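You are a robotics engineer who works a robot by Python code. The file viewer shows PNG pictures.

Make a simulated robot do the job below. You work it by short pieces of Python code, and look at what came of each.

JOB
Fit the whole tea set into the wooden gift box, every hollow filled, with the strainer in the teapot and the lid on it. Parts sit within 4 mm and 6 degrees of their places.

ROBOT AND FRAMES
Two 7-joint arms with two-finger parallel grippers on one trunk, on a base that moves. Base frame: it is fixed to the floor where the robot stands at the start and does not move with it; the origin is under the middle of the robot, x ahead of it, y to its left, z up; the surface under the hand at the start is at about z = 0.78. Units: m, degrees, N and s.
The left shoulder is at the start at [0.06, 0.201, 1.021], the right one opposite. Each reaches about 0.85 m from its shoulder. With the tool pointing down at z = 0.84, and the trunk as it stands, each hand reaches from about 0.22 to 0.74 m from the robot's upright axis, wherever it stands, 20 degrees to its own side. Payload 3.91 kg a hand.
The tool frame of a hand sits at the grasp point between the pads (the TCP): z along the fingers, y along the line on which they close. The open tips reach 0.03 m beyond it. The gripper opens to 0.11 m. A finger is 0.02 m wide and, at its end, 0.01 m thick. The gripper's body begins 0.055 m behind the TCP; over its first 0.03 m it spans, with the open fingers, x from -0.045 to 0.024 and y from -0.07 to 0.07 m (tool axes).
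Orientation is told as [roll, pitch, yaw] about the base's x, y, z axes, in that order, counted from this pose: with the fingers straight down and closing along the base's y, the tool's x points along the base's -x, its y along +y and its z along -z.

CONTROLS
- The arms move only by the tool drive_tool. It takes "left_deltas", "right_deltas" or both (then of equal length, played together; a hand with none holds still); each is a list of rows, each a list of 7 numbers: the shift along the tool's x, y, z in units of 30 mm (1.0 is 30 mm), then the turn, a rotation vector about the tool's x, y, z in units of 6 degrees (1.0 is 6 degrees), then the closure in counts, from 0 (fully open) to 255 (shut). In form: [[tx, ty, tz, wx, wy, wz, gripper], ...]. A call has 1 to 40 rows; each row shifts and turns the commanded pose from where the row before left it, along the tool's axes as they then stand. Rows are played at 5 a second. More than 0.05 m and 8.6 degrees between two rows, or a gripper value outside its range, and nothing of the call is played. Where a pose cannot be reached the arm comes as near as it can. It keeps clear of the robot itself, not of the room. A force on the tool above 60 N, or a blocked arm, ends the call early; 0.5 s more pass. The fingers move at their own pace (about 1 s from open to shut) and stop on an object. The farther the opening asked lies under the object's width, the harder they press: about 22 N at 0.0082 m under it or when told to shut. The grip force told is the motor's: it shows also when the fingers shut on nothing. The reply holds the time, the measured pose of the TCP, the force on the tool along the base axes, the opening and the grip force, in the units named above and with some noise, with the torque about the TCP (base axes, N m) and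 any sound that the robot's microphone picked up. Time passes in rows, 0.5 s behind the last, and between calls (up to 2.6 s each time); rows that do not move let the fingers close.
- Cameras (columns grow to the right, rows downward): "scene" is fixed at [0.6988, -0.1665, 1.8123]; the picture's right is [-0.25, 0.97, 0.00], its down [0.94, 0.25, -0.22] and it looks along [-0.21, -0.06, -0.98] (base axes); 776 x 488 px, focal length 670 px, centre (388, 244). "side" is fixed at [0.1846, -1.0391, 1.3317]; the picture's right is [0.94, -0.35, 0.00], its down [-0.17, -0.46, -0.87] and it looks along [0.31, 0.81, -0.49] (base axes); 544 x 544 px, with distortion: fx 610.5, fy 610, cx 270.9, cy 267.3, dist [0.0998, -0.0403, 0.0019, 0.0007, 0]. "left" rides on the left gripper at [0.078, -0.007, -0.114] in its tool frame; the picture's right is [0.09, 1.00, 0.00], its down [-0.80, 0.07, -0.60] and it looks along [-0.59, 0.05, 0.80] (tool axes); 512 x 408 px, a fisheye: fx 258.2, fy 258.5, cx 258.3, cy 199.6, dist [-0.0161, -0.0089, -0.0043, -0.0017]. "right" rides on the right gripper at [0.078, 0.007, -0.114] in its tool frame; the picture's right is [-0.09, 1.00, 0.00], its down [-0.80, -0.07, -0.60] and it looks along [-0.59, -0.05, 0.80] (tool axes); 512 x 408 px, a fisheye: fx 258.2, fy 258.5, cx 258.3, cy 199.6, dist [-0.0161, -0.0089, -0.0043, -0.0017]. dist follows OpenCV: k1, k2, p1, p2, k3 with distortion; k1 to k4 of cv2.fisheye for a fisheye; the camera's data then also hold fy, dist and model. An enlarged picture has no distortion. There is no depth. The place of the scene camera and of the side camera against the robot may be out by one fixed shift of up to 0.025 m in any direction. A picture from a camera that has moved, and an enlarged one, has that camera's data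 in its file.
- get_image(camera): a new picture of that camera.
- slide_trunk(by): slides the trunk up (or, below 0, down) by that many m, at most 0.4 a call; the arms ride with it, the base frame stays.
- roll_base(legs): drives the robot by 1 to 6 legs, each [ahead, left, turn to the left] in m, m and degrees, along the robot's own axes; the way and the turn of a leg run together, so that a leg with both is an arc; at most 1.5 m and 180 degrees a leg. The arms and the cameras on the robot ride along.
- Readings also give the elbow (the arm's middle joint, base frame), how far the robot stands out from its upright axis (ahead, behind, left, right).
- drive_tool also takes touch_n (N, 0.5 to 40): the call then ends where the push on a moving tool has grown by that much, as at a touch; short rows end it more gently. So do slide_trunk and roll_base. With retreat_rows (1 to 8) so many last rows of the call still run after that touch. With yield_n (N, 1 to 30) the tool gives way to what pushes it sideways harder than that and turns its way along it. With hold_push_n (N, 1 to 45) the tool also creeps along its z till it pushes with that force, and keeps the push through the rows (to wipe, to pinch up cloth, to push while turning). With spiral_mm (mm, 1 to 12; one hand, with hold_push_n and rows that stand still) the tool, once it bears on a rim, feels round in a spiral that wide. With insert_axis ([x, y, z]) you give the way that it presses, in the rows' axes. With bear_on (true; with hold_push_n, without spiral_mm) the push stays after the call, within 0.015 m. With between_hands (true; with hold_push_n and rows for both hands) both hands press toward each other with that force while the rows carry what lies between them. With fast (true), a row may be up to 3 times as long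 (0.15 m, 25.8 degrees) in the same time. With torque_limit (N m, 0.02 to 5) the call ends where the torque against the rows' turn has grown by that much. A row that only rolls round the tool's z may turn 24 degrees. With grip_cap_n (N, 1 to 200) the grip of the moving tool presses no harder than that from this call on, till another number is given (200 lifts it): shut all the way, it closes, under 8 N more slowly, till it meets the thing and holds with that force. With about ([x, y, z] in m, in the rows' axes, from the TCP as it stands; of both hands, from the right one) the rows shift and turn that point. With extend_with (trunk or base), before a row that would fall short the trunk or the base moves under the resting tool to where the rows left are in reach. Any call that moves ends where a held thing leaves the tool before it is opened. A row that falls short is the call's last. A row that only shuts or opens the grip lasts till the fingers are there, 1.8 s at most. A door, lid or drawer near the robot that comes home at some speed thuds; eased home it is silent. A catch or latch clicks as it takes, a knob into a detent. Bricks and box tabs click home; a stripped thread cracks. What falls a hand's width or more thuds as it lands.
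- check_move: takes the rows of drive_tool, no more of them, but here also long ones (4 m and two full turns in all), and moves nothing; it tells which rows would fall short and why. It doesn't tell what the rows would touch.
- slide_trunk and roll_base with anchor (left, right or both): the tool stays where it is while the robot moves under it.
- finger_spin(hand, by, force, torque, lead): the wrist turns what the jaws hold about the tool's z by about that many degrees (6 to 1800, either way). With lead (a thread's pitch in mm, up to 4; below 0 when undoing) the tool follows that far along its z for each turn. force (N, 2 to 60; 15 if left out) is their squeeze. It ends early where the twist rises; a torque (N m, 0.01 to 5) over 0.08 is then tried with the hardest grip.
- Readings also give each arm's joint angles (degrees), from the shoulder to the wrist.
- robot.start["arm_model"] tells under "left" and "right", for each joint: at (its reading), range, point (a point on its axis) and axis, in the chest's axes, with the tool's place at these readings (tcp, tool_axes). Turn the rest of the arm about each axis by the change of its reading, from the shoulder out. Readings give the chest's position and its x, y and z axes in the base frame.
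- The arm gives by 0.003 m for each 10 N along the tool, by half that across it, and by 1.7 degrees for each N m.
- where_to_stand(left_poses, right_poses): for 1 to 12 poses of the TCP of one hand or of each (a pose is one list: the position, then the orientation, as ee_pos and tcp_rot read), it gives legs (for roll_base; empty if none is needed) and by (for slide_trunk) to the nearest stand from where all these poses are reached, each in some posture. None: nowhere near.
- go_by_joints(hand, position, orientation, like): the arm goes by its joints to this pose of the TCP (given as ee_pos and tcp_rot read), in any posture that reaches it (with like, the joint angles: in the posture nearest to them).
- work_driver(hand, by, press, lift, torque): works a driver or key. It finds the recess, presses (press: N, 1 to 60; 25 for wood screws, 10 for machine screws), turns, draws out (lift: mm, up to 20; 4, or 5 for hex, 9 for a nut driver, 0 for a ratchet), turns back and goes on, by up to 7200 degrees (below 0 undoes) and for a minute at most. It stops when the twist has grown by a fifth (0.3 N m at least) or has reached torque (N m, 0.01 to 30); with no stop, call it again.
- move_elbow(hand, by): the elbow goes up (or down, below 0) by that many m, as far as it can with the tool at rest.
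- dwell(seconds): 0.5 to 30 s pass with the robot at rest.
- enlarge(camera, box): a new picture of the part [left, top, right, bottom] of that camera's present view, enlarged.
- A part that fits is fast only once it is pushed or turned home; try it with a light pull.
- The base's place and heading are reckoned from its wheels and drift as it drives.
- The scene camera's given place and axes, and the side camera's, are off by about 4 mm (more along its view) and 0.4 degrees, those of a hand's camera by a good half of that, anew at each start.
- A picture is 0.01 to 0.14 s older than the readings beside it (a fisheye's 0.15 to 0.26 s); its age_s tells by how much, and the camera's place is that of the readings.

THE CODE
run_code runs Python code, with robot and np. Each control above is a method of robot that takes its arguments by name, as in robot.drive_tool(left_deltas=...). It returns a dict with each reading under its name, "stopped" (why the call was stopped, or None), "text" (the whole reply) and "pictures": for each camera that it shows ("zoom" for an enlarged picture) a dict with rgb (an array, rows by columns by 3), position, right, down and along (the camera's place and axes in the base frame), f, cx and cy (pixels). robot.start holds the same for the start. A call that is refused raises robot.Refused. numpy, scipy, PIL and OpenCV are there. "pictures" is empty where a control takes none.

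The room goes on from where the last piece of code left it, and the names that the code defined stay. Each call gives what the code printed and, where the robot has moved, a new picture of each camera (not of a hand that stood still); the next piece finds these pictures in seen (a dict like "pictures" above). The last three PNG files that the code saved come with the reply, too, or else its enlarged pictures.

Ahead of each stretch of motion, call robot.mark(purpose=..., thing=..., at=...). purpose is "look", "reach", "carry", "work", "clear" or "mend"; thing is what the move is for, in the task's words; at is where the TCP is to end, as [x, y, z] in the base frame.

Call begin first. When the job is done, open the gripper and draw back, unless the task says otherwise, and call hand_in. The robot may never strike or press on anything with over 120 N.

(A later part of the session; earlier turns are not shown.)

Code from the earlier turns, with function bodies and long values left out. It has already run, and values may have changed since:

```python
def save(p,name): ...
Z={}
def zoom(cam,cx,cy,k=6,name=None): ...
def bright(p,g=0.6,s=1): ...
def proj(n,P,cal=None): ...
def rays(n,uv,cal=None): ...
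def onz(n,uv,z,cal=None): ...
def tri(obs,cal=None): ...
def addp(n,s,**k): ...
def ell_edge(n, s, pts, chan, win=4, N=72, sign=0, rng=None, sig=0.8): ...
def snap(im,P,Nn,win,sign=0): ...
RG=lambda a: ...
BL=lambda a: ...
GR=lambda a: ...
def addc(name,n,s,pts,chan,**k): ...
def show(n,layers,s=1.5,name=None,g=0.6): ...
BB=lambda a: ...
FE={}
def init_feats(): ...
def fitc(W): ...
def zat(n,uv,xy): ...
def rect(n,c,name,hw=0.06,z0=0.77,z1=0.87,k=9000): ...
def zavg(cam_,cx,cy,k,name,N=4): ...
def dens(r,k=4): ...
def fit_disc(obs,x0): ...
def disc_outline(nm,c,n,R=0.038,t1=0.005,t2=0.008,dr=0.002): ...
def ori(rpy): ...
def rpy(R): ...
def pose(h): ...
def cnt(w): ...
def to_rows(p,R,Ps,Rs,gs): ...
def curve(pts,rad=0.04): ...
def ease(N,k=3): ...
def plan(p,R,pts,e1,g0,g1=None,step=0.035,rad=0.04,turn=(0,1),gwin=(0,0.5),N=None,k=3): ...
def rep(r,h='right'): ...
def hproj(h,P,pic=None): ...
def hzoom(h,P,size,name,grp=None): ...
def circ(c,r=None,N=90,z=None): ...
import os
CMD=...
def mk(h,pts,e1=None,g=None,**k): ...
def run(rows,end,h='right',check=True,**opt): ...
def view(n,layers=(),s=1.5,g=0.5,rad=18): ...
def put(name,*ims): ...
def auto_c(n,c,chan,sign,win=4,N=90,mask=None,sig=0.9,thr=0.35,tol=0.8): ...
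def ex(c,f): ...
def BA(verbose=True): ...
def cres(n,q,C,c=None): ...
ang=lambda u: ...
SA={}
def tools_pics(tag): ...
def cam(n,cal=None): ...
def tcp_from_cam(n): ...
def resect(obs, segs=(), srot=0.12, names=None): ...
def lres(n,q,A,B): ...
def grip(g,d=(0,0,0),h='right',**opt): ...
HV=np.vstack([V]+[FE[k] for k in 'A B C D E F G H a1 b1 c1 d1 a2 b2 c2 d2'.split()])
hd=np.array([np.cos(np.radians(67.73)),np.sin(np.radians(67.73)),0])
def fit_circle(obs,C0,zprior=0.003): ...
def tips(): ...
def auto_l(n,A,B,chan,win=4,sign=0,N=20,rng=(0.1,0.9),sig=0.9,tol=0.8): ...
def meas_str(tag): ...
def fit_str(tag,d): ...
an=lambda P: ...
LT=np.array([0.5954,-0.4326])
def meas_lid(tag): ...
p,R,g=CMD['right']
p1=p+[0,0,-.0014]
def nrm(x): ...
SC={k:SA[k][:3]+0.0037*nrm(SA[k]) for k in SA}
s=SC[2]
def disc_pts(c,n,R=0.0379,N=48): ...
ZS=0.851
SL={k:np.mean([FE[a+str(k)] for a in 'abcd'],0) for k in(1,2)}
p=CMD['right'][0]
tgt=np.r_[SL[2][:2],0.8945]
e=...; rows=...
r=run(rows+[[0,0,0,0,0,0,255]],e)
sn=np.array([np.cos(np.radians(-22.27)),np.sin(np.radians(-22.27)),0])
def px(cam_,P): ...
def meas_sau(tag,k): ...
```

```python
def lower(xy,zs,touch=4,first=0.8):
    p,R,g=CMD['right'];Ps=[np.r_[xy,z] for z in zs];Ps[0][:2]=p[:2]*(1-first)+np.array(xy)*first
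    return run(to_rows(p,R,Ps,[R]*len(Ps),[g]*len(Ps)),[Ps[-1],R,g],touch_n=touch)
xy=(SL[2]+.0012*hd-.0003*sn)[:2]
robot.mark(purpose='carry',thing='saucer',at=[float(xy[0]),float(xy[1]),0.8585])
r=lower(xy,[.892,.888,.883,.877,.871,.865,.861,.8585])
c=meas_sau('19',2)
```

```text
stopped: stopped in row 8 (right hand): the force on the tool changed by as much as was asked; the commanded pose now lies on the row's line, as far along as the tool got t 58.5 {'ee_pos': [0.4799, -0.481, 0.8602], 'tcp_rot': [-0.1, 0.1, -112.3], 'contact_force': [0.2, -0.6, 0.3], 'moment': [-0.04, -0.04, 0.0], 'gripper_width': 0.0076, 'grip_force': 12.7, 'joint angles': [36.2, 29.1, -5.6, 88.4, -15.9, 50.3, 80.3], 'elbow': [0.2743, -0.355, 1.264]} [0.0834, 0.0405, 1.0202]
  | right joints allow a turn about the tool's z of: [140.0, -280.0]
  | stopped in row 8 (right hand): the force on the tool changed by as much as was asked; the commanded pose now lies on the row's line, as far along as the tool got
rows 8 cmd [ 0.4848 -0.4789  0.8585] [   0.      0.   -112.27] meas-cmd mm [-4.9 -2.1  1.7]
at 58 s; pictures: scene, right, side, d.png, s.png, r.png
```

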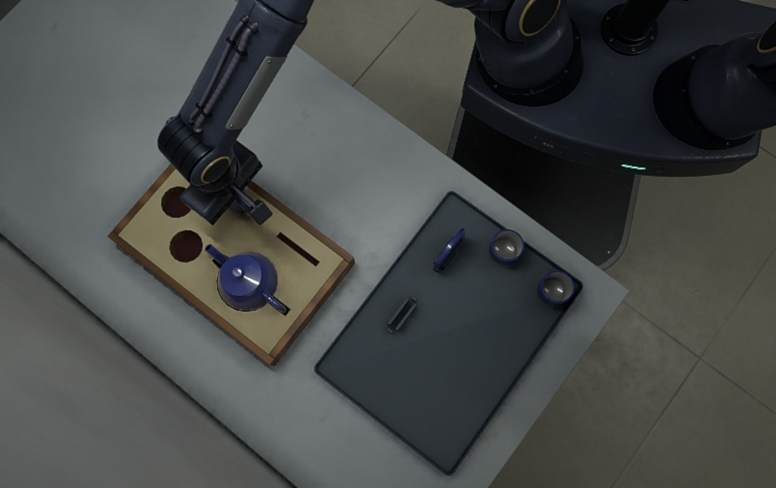

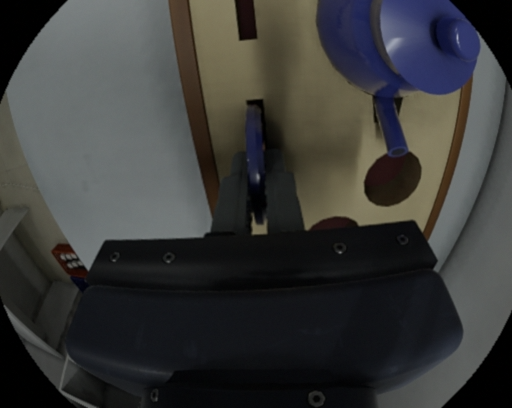

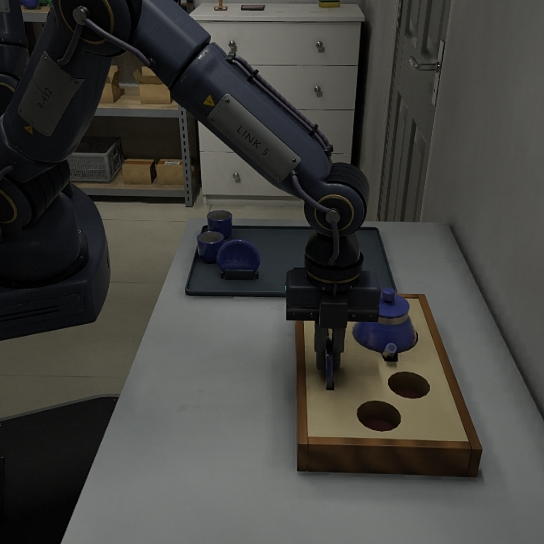

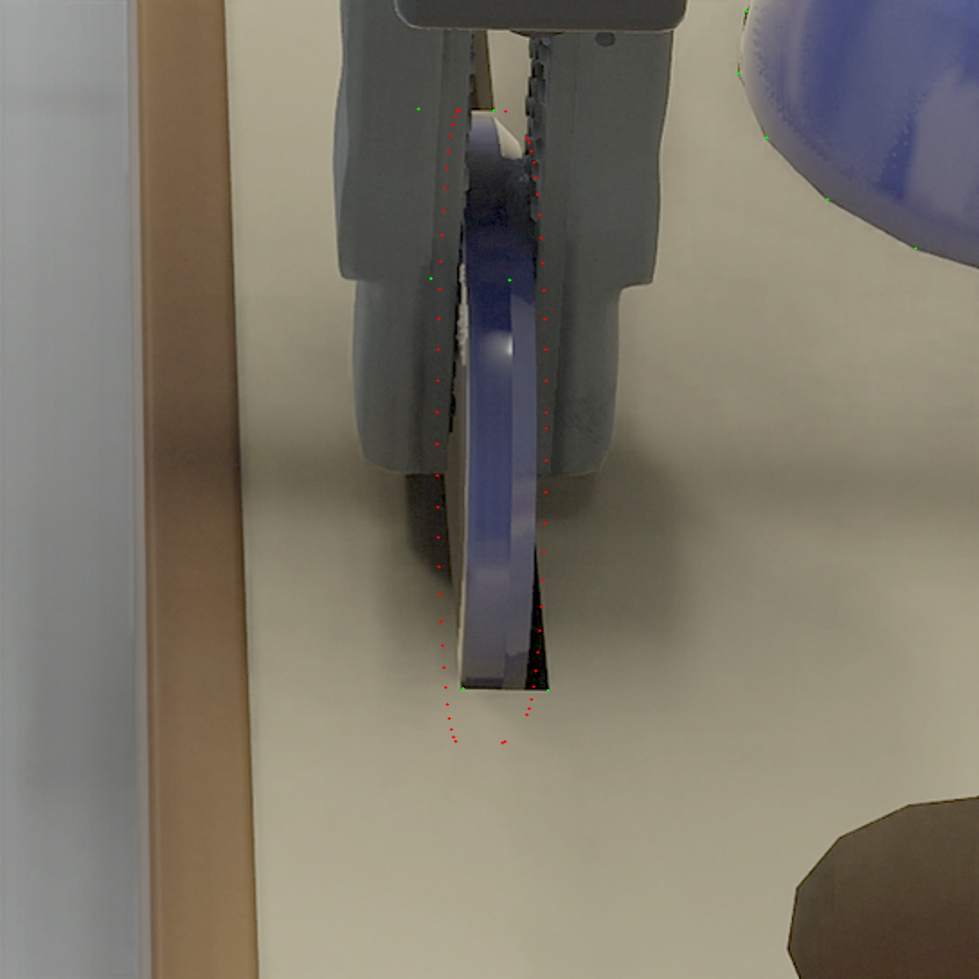

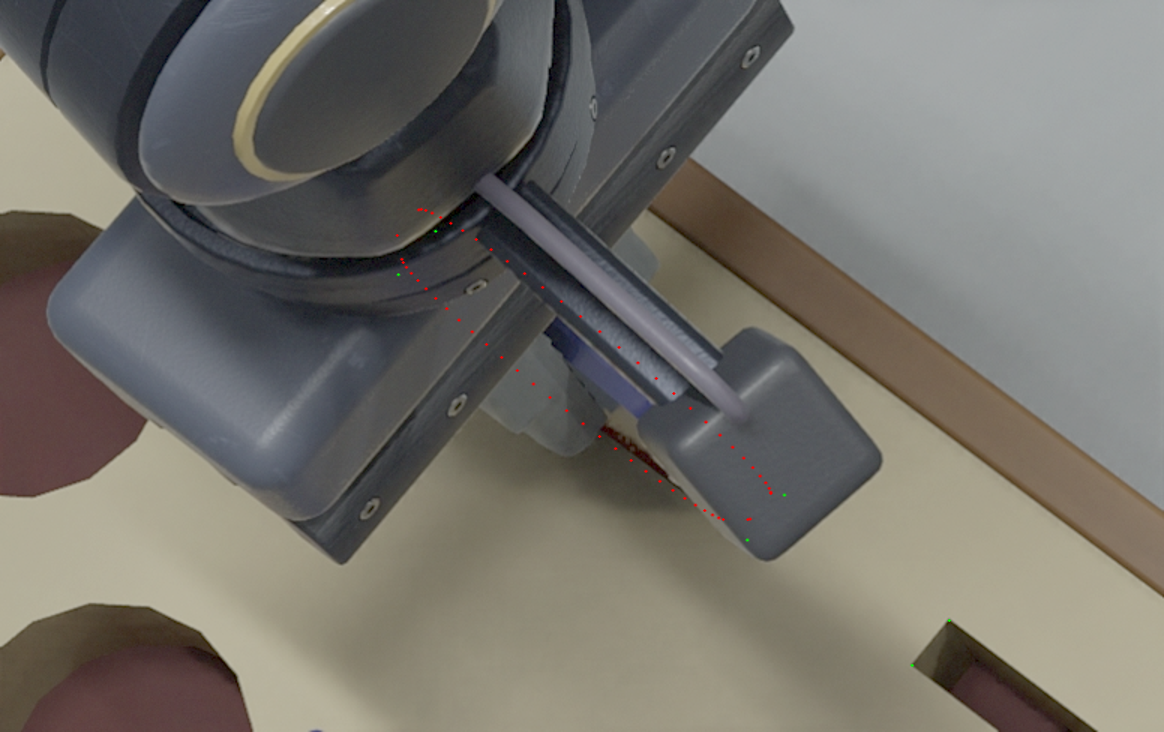

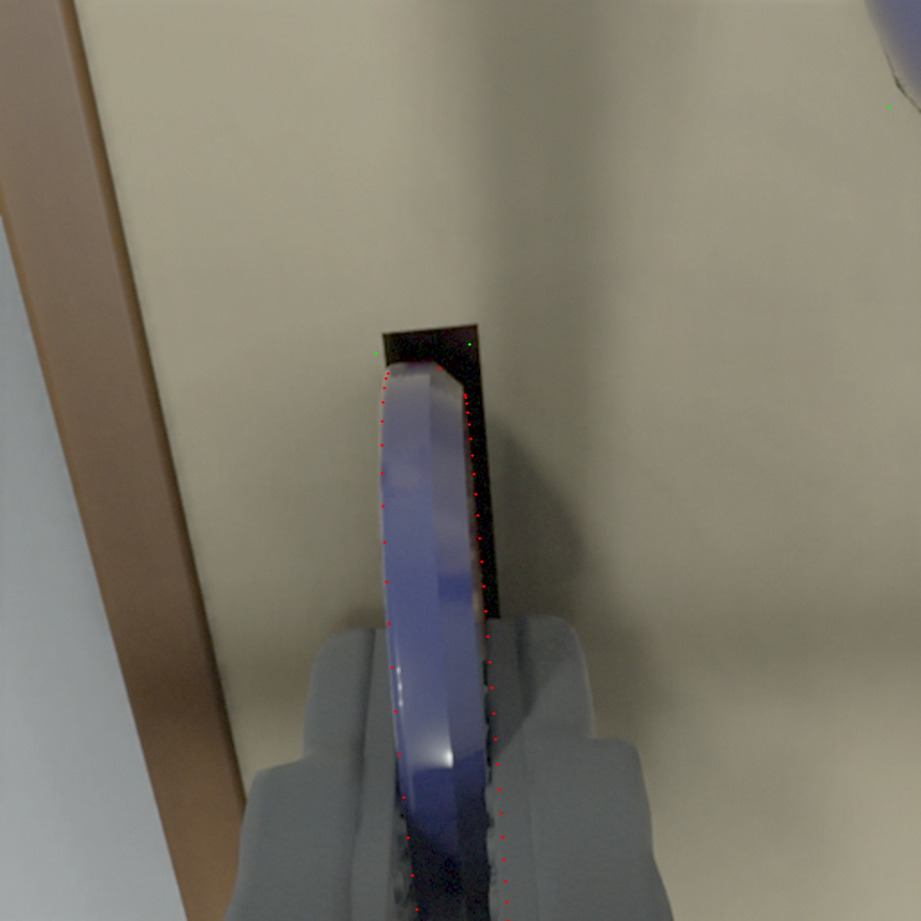

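```python
CMD['right'][0][2]=0.8597;p=CMD['right'][0]
robot.mark(purpose='clear',thing='saucer',at=[float(v) for v in p])
r=grip(cnt(0.030));assert r['right_gripper_width']>0.025
s=SC[1];tgt=[s[0],s[1],0.905]
robot.mark(purpose='reach',thing='saucer',at=[float(v) for v in tgt])
rows,e=mk('right',[[p[0],p[1],0.935],[s[0],s[1],0.935],tgt],[0,0,-22.3],rad=[(0.045,0.06),(0.08,0.028)],turn=(0.11,0.99),step=0.04,k=3)
r=run(rows,e)
c=np.r_[SL[2][:2],0.7915+.0379]
zoom('side',*px('side',c),6,'d20');zoom('scene',*px('scene',c),6,'s20');tools_pics('20');zoom('side',238,245,6,'d20l');Z['r20']['T']=tuple(CMD['right'][:2])
put('a',*[view(n,[(disc_outline(n,c-.004*sn,sn,.0379,.0055,.008,.003)[::2,0],(255,0,0)),(proj(n,HV),(0,255,0))],1.4,0.5,14) for n in('d20','s20')])
put('b',*[view(n,[(proj(n,disc_pts(SA[1][:3],nrm(SA[1]))),(255,0,0)),(proj(n,tips()),(0,255,0))],1.6,0.5) for n in('r20','d20l')])
```

```text
stopped: None t 59.3 {'ee_pos': [0.4801, -0.4812, 0.8603], 'tcp_rot': [-0.2, 0.1, -112.3], 'contact_force': [-0.2, -0.2, 0.3], 'mean force': [0.12, -0.21, 0.48], 'moment': [0.01, -0.03, 0.01], 'gripper_width': 0.0296, 'grip_force': 0.0, 'joint angles': [36.2, 29.2, -5.6, 88.3, -15.9, 50.5, 80.3], 'elbow': [0.2743, -0.355, 1.264]} [0.0833, 0.0405, 1.0203]
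  | right joints allow a turn about the tool's z of: [140.0, -280.0]
rows 1 cmd [ 0.4848 -0.4789  0.8597] [   0.      0.   -112.27] meas-cmd mm [-4.7 -2.3  0.6]
stopped: None t 64.0 {'ee_pos': [0.4662, -0.1503, 0.9062], 'tcp_rot': [0.1, 0.1, -22.6], 'contact_force': [-0.3, 0.8, 0.4], 'moment': [0.02, -0.02, 0.03], 'gripper_width': 0.0296, 'grip_force': 0.1, 'joint angles': [7.4, 21.6, 17.2, 118.1, -34.9, 50.0, 56.2], 'elbow': [0.2649, -0.2821, 1.3128]} [0.0826, 0.0407, 1.0199]
  | right joints allow a turn about the tool's z of: [210.0, -250.0]
rows 19 cmd [ 0.4687 -0.1487  0.905 ] [  0.    0.  -22.3] meas-cmd mm [-2.5 -1.6  1.2]
at 64 s; pictures: scene, right, side, a.png, b.png
```

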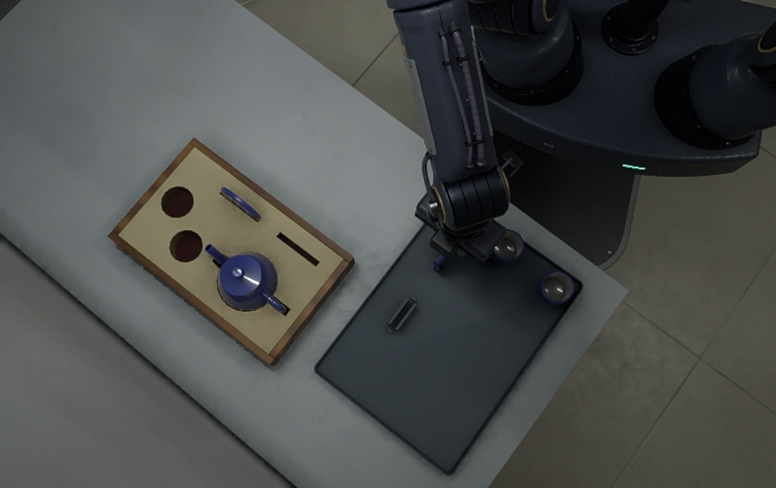

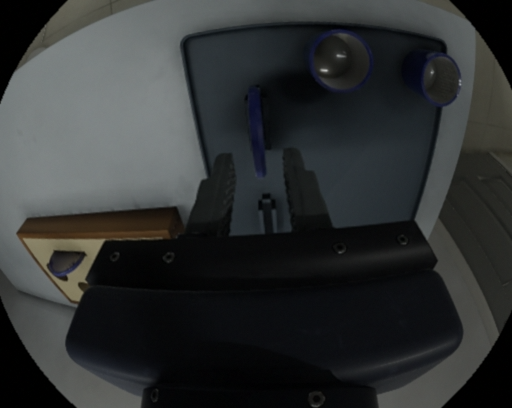

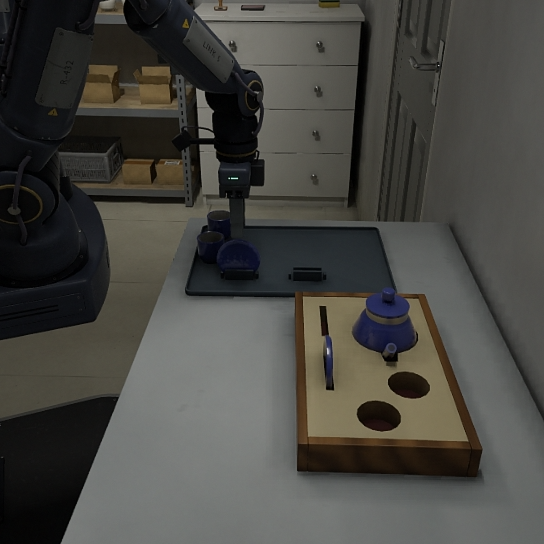

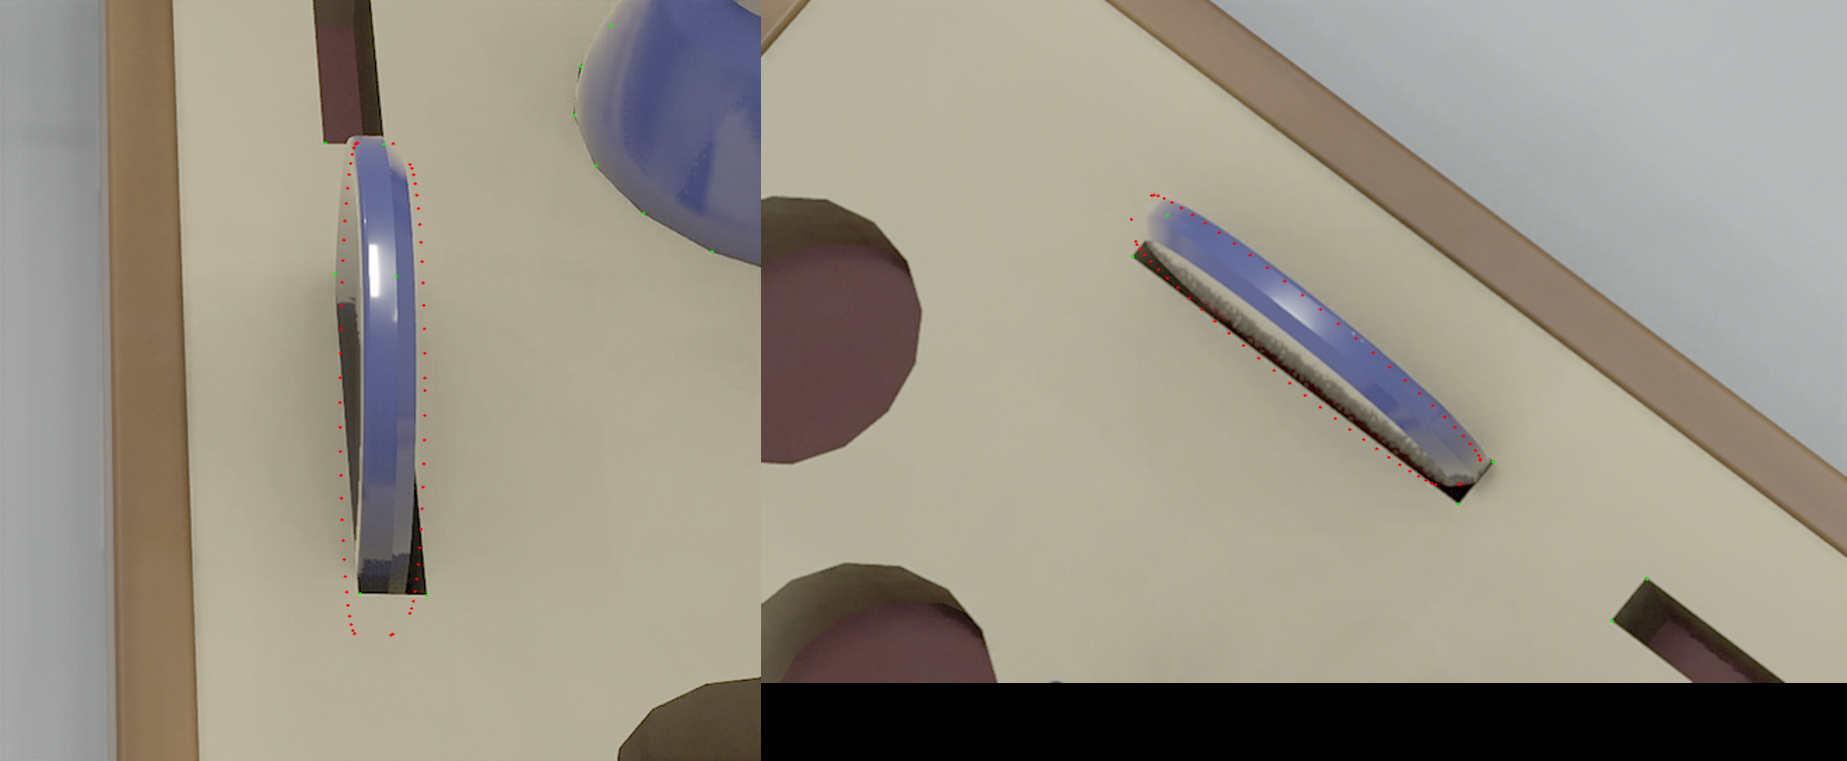

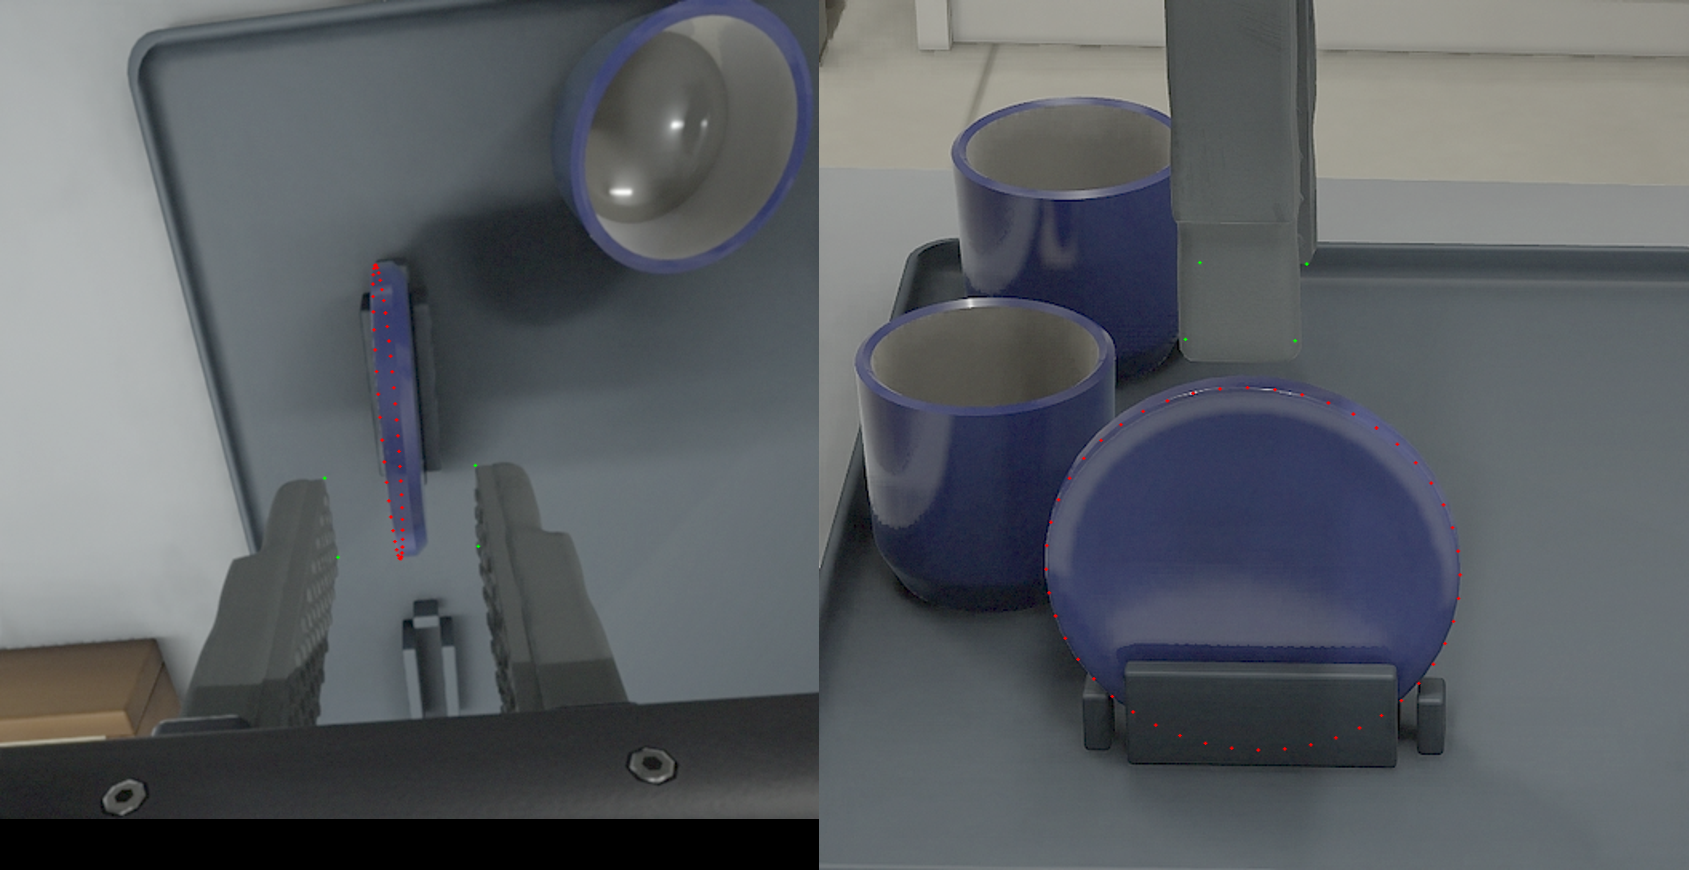

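```python
tgt=np.r_[s[:2],ZS]
robot.mark(purpose='reach',thing='saucer',at=[float(v) for v in tgt])
rows,e=mk('right',[tgt],N=6,k=3);rows+=[[0,0,0,0,0,0,255]];e[2]=255.
r=run(rows,e,grip_cap_n=14)
assert 0.006<r['right_gripper_width']<0.0095 and np.linalg.norm(r['right_contact_force'])<4
p=CMD['right'][0];tgt=np.r_[(SL[1]+.001*hd)[:2],0.8945]
robot.mark(purpose='carry',thing='saucer',at=[float(v) for v in tgt])
rows,e=mk('right',[[p[0],p[1],0.925],[tgt[0],tgt[1],0.925],tgt],[0,0,-112.27],rad=[(0.044,0.06),(0.07,0.027)],turn=(0.1,0.97),step=0.032,k=4.5)
r=run(rows+[[0,0,0,0,0,0,255]],e)
c=meas_sau('21',1)
```

```text
stopped: None t 67.0 {'ee_pos': [0.4653, -0.1488, 0.8507], 'tcp_rot': [0.0, 0.2, -22.5], 'contact_force': [0.7, -0.7, 1.5], 'moment': [0.03, -0.02, -0.01], 'gripper_width': 0.0077, 'grip_force': 17.5, 'joint angles': [6.4, 29.2, 12.6, 120.0, -41.7, 41.2, 61.5], 'elbow': [0.3052, -0.2785, 1.2882]} [0.0827, 0.0408, 1.0199]
  | right joints allow a turn about the tool's z of: [200.0, -260.0]
rows 7 cmd [ 0.4687 -0.1487  0.851 ] [  0.    0.  -22.3] meas-cmd mm [-3.4 -0.1 -0.3]
stopped: None t 71.2 {'ee_pos': [0.5259, -0.3755, 0.8937], 'tcp_rot': [-0.2, 0.1, -112.4], 'contact_force': [1.2, 0.2, 0.1], 'moment': [-0.04, 0.0, 0.01], 'gripper_width': 0.0077, 'grip_force': 17.8, 'joint angles': [21.4, 26.3, -3.9, 93.5, -20.5, 53.4, 98.9], 'elbow': [0.2799, -0.3136, 1.2885]} [0.0827, 0.0403, 1.0194]
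  | right joints allow a turn about the tool's z of: [130.0, -300.0]
rows 21 cmd [ 0.5286 -0.3726  0.8945] [   0.      0.   -112.27] meas-cmd mm [-2.7 -2.9 -0.8]
at 71 s; pictures: scene, right, side, d.png, s.png, r.png
```

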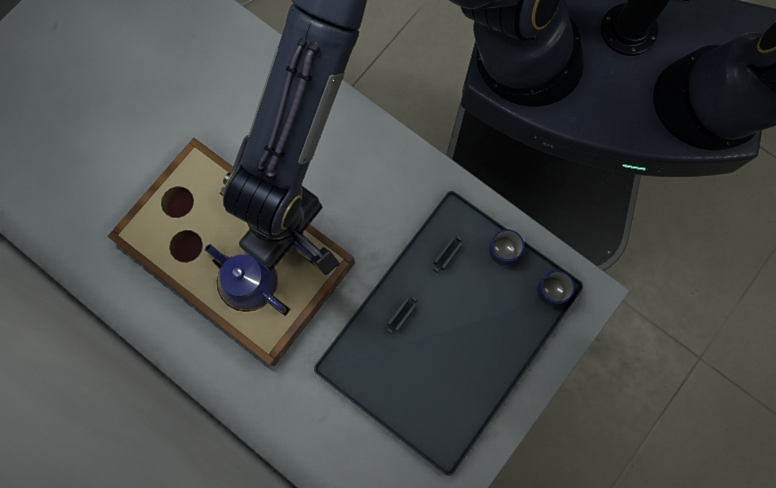

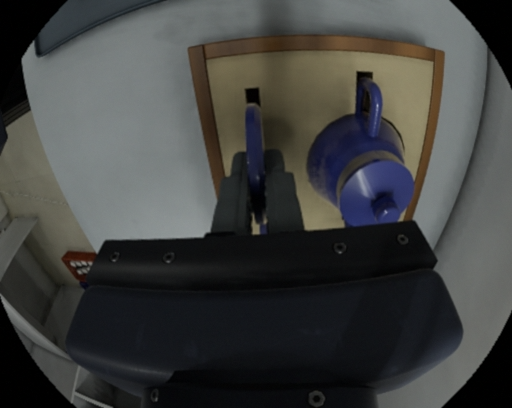

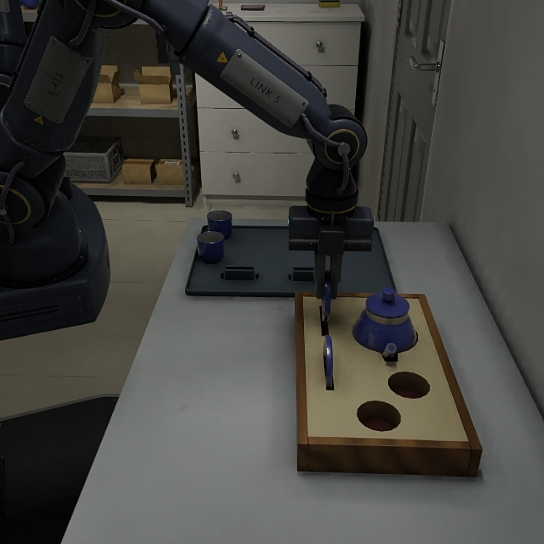

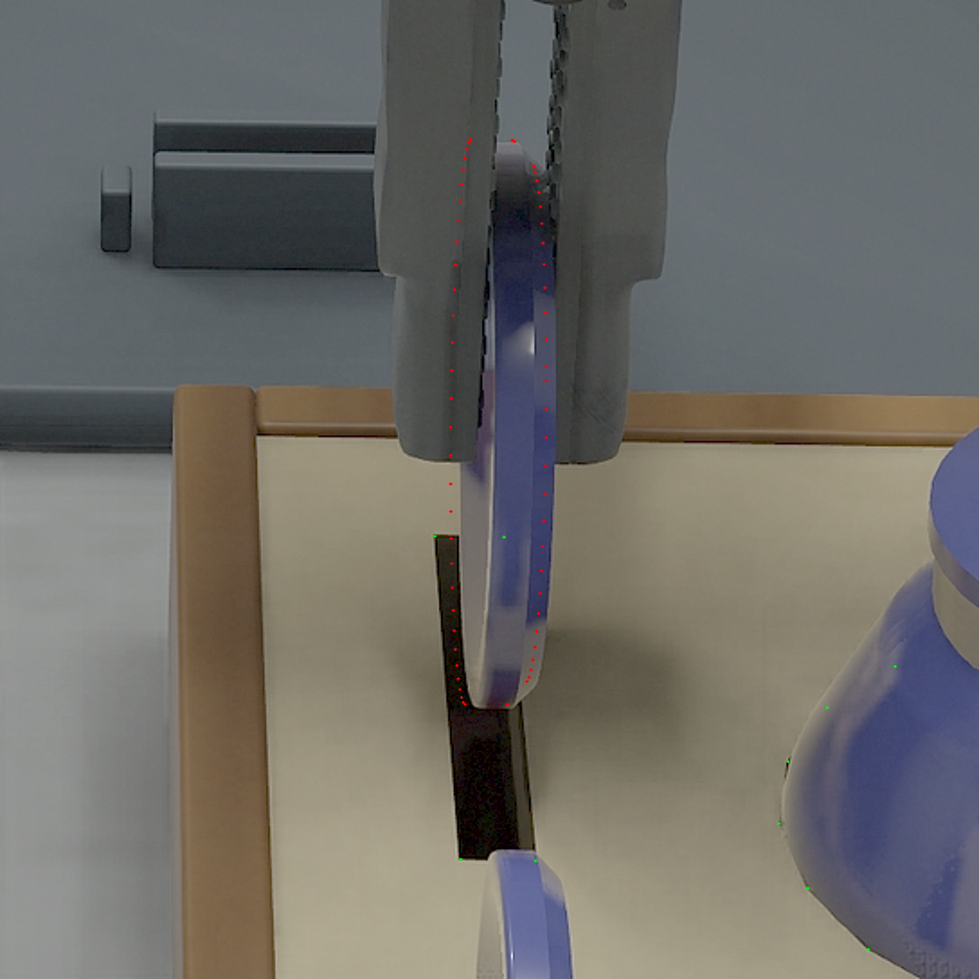

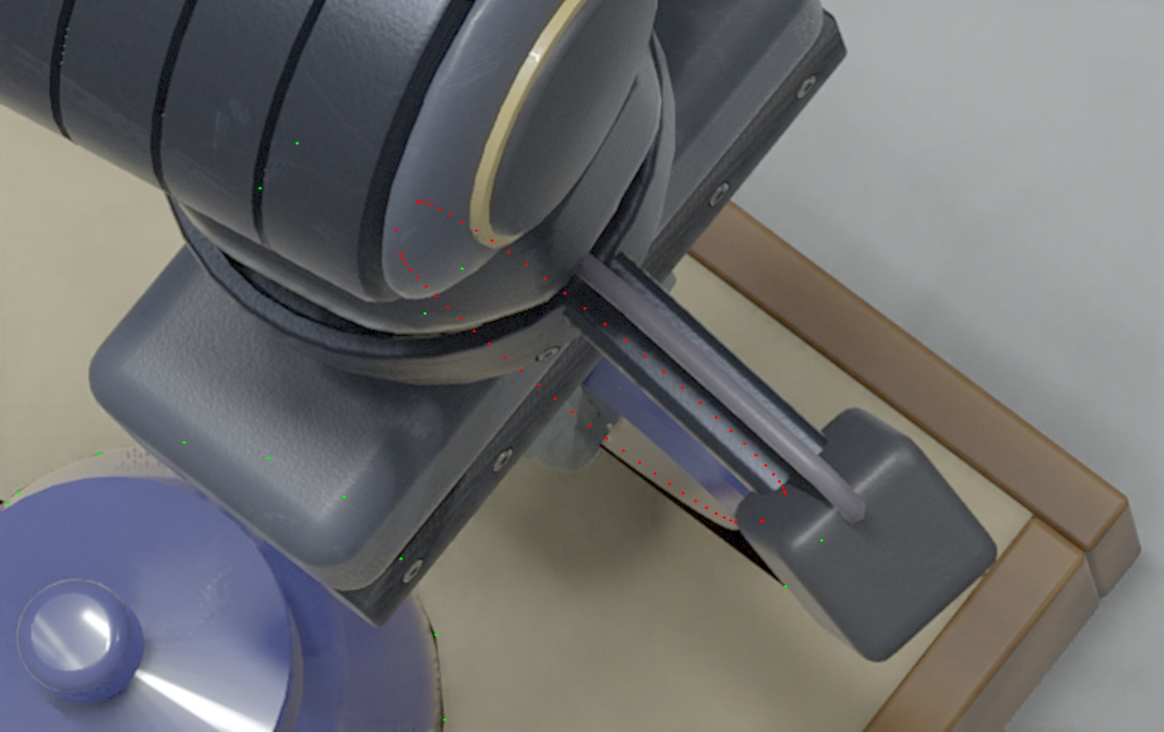

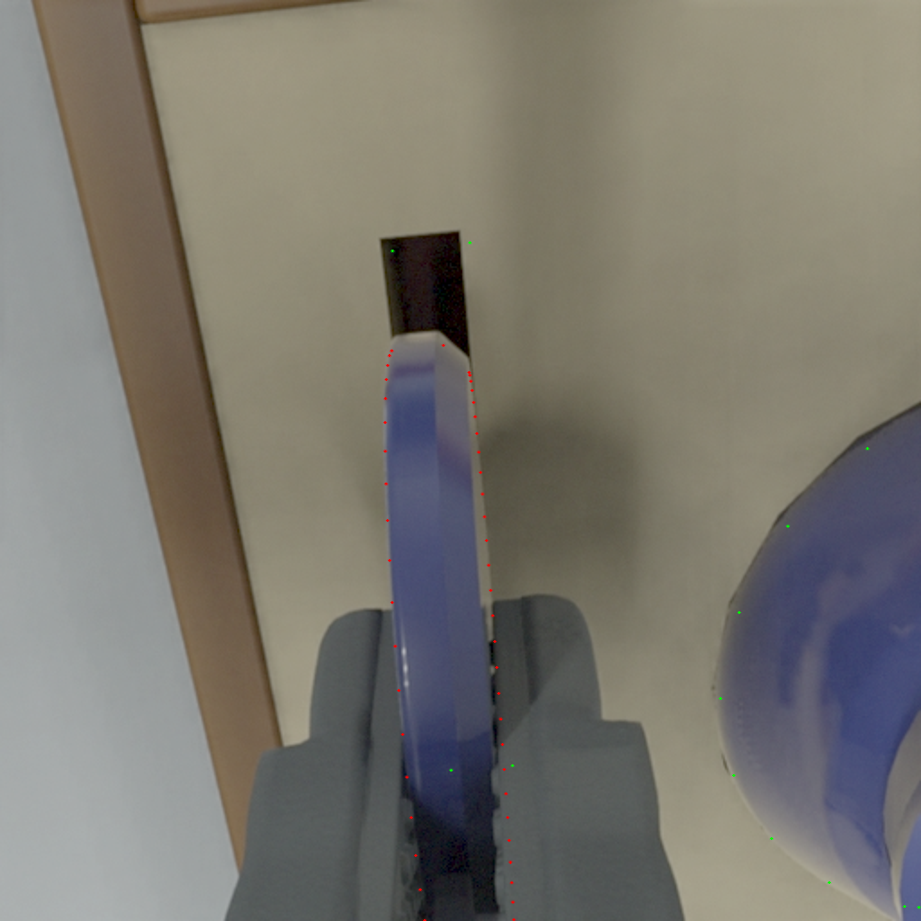

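```python
xy=(CMD['right'][0]-.0004*sn)[:2]
robot.mark(purpose='carry',thing='saucer',at=[float(xy[0]),float(xy[1]),0.859])
r=lower(xy,[.8925,.8905])
c=meas_sau('22',1);os.remove('s.png')
```

```text
stopped: None t 71.9 {'ee_pos': [0.5258, -0.3735, 0.8912], 'tcp_rot': [-0.1, 0.0, -112.3], 'contact_force': [-0.4, 0.7, -0.1], 'moment': [0.01, 0.0, 0.03], 'gripper_width': 0.0077, 'grip_force': 17.4, 'joint angles': [21.5, 26.6, -4.0, 93.8, -20.6, 52.8, 99.0], 'elbow': [0.2822, -0.3175, 1.2873]} [0.0828, 0.0402, 1.0194]
  | right joints allow a turn about the tool's z of: [130.0, -300.0]
rows 2 cmd [ 0.5282 -0.3724  0.8905] [   0.      0.   -112.27] meas-cmd mm [-2.4 -1.1  0.7]
at 72 s; pictures: scene, right, side, d.png, r.png
```

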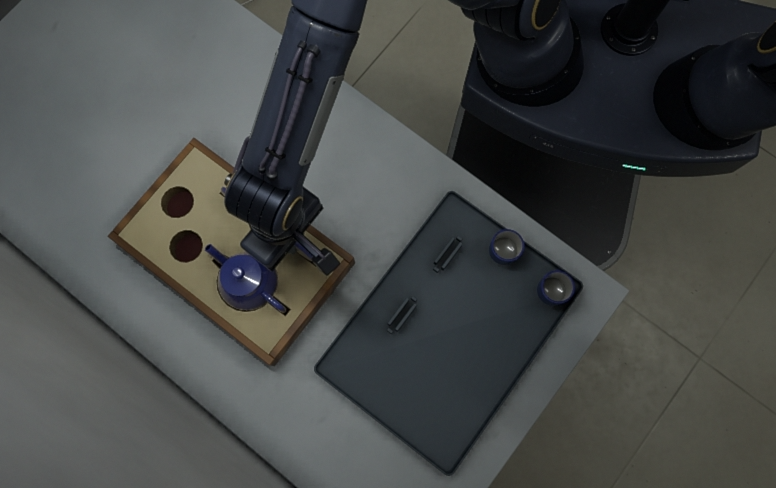

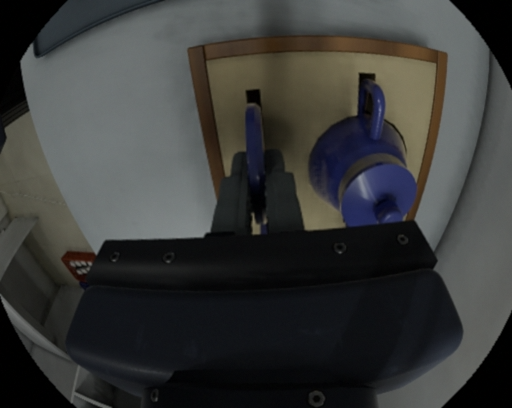

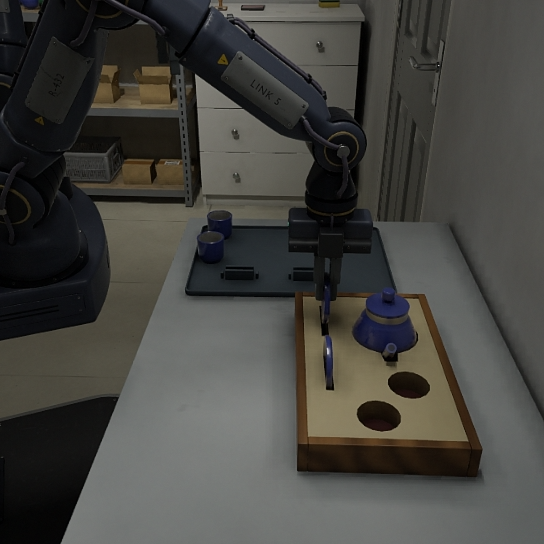

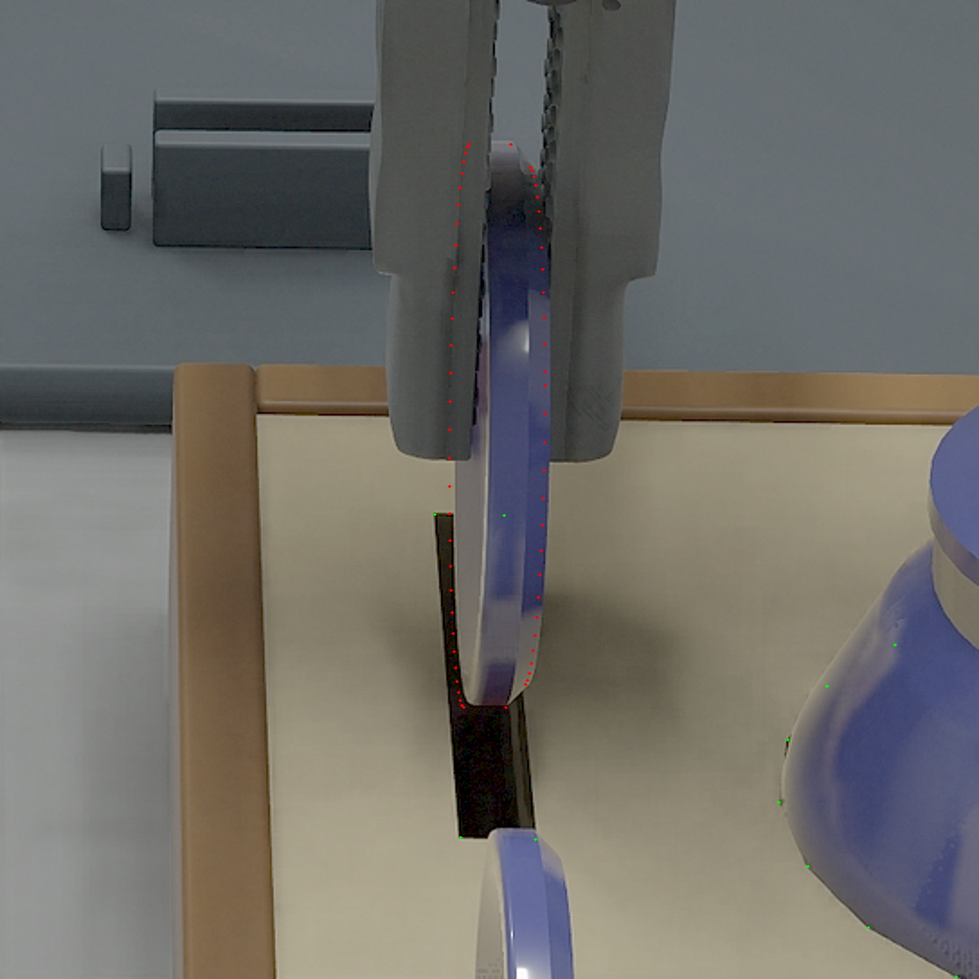

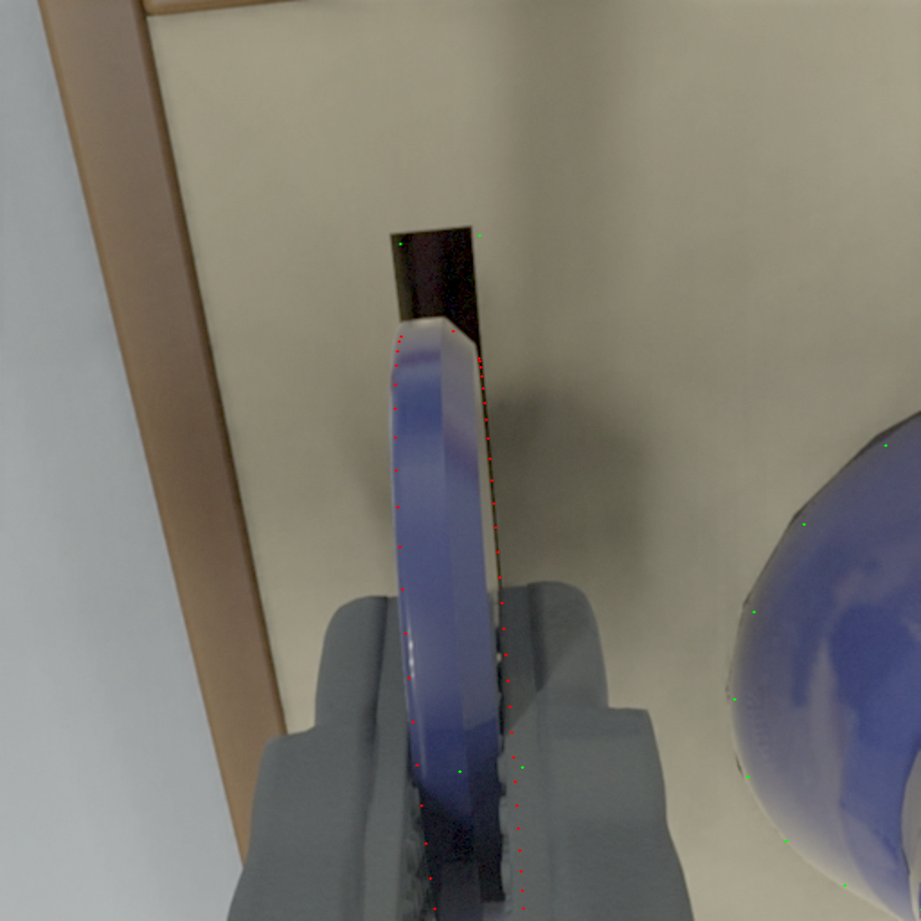

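```python
xy=(CMD['right'][0]-.0002*sn)[:2]
r=lower(xy,[.8875,.883,.877,.871,.865,.861,.8588])
c=meas_sau('23',1);os.remove('s.png')
```

```text
stopped: None t 74.3 {'ee_pos': [0.5246, -0.3734, 0.86], 'tcp_rot': [0.0, 0.0, -112.3], 'contact_force': [0.8, -1.3, 2.1], 'moment': [-0.05, -0.04, 0.01], 'gripper_width': 0.0077, 'grip_force': 17.7, 'joint angles': [22.1, 29.7, -4.9, 95.3, -21.1, 47.8, 99.4], 'elbow': [0.295, -0.3203, 1.2759]} [0.0827, 0.0403, 1.0195]
  | right joints allow a turn about the tool's z of: [130.0, -300.0]
rows 7 cmd [ 0.528  -0.3724  0.8588] [   0.      0.   -112.27] meas-cmd mm [-3.4 -1.   1.2]
at 74 s; pictures: scene, right, side, d.png, r.png
```

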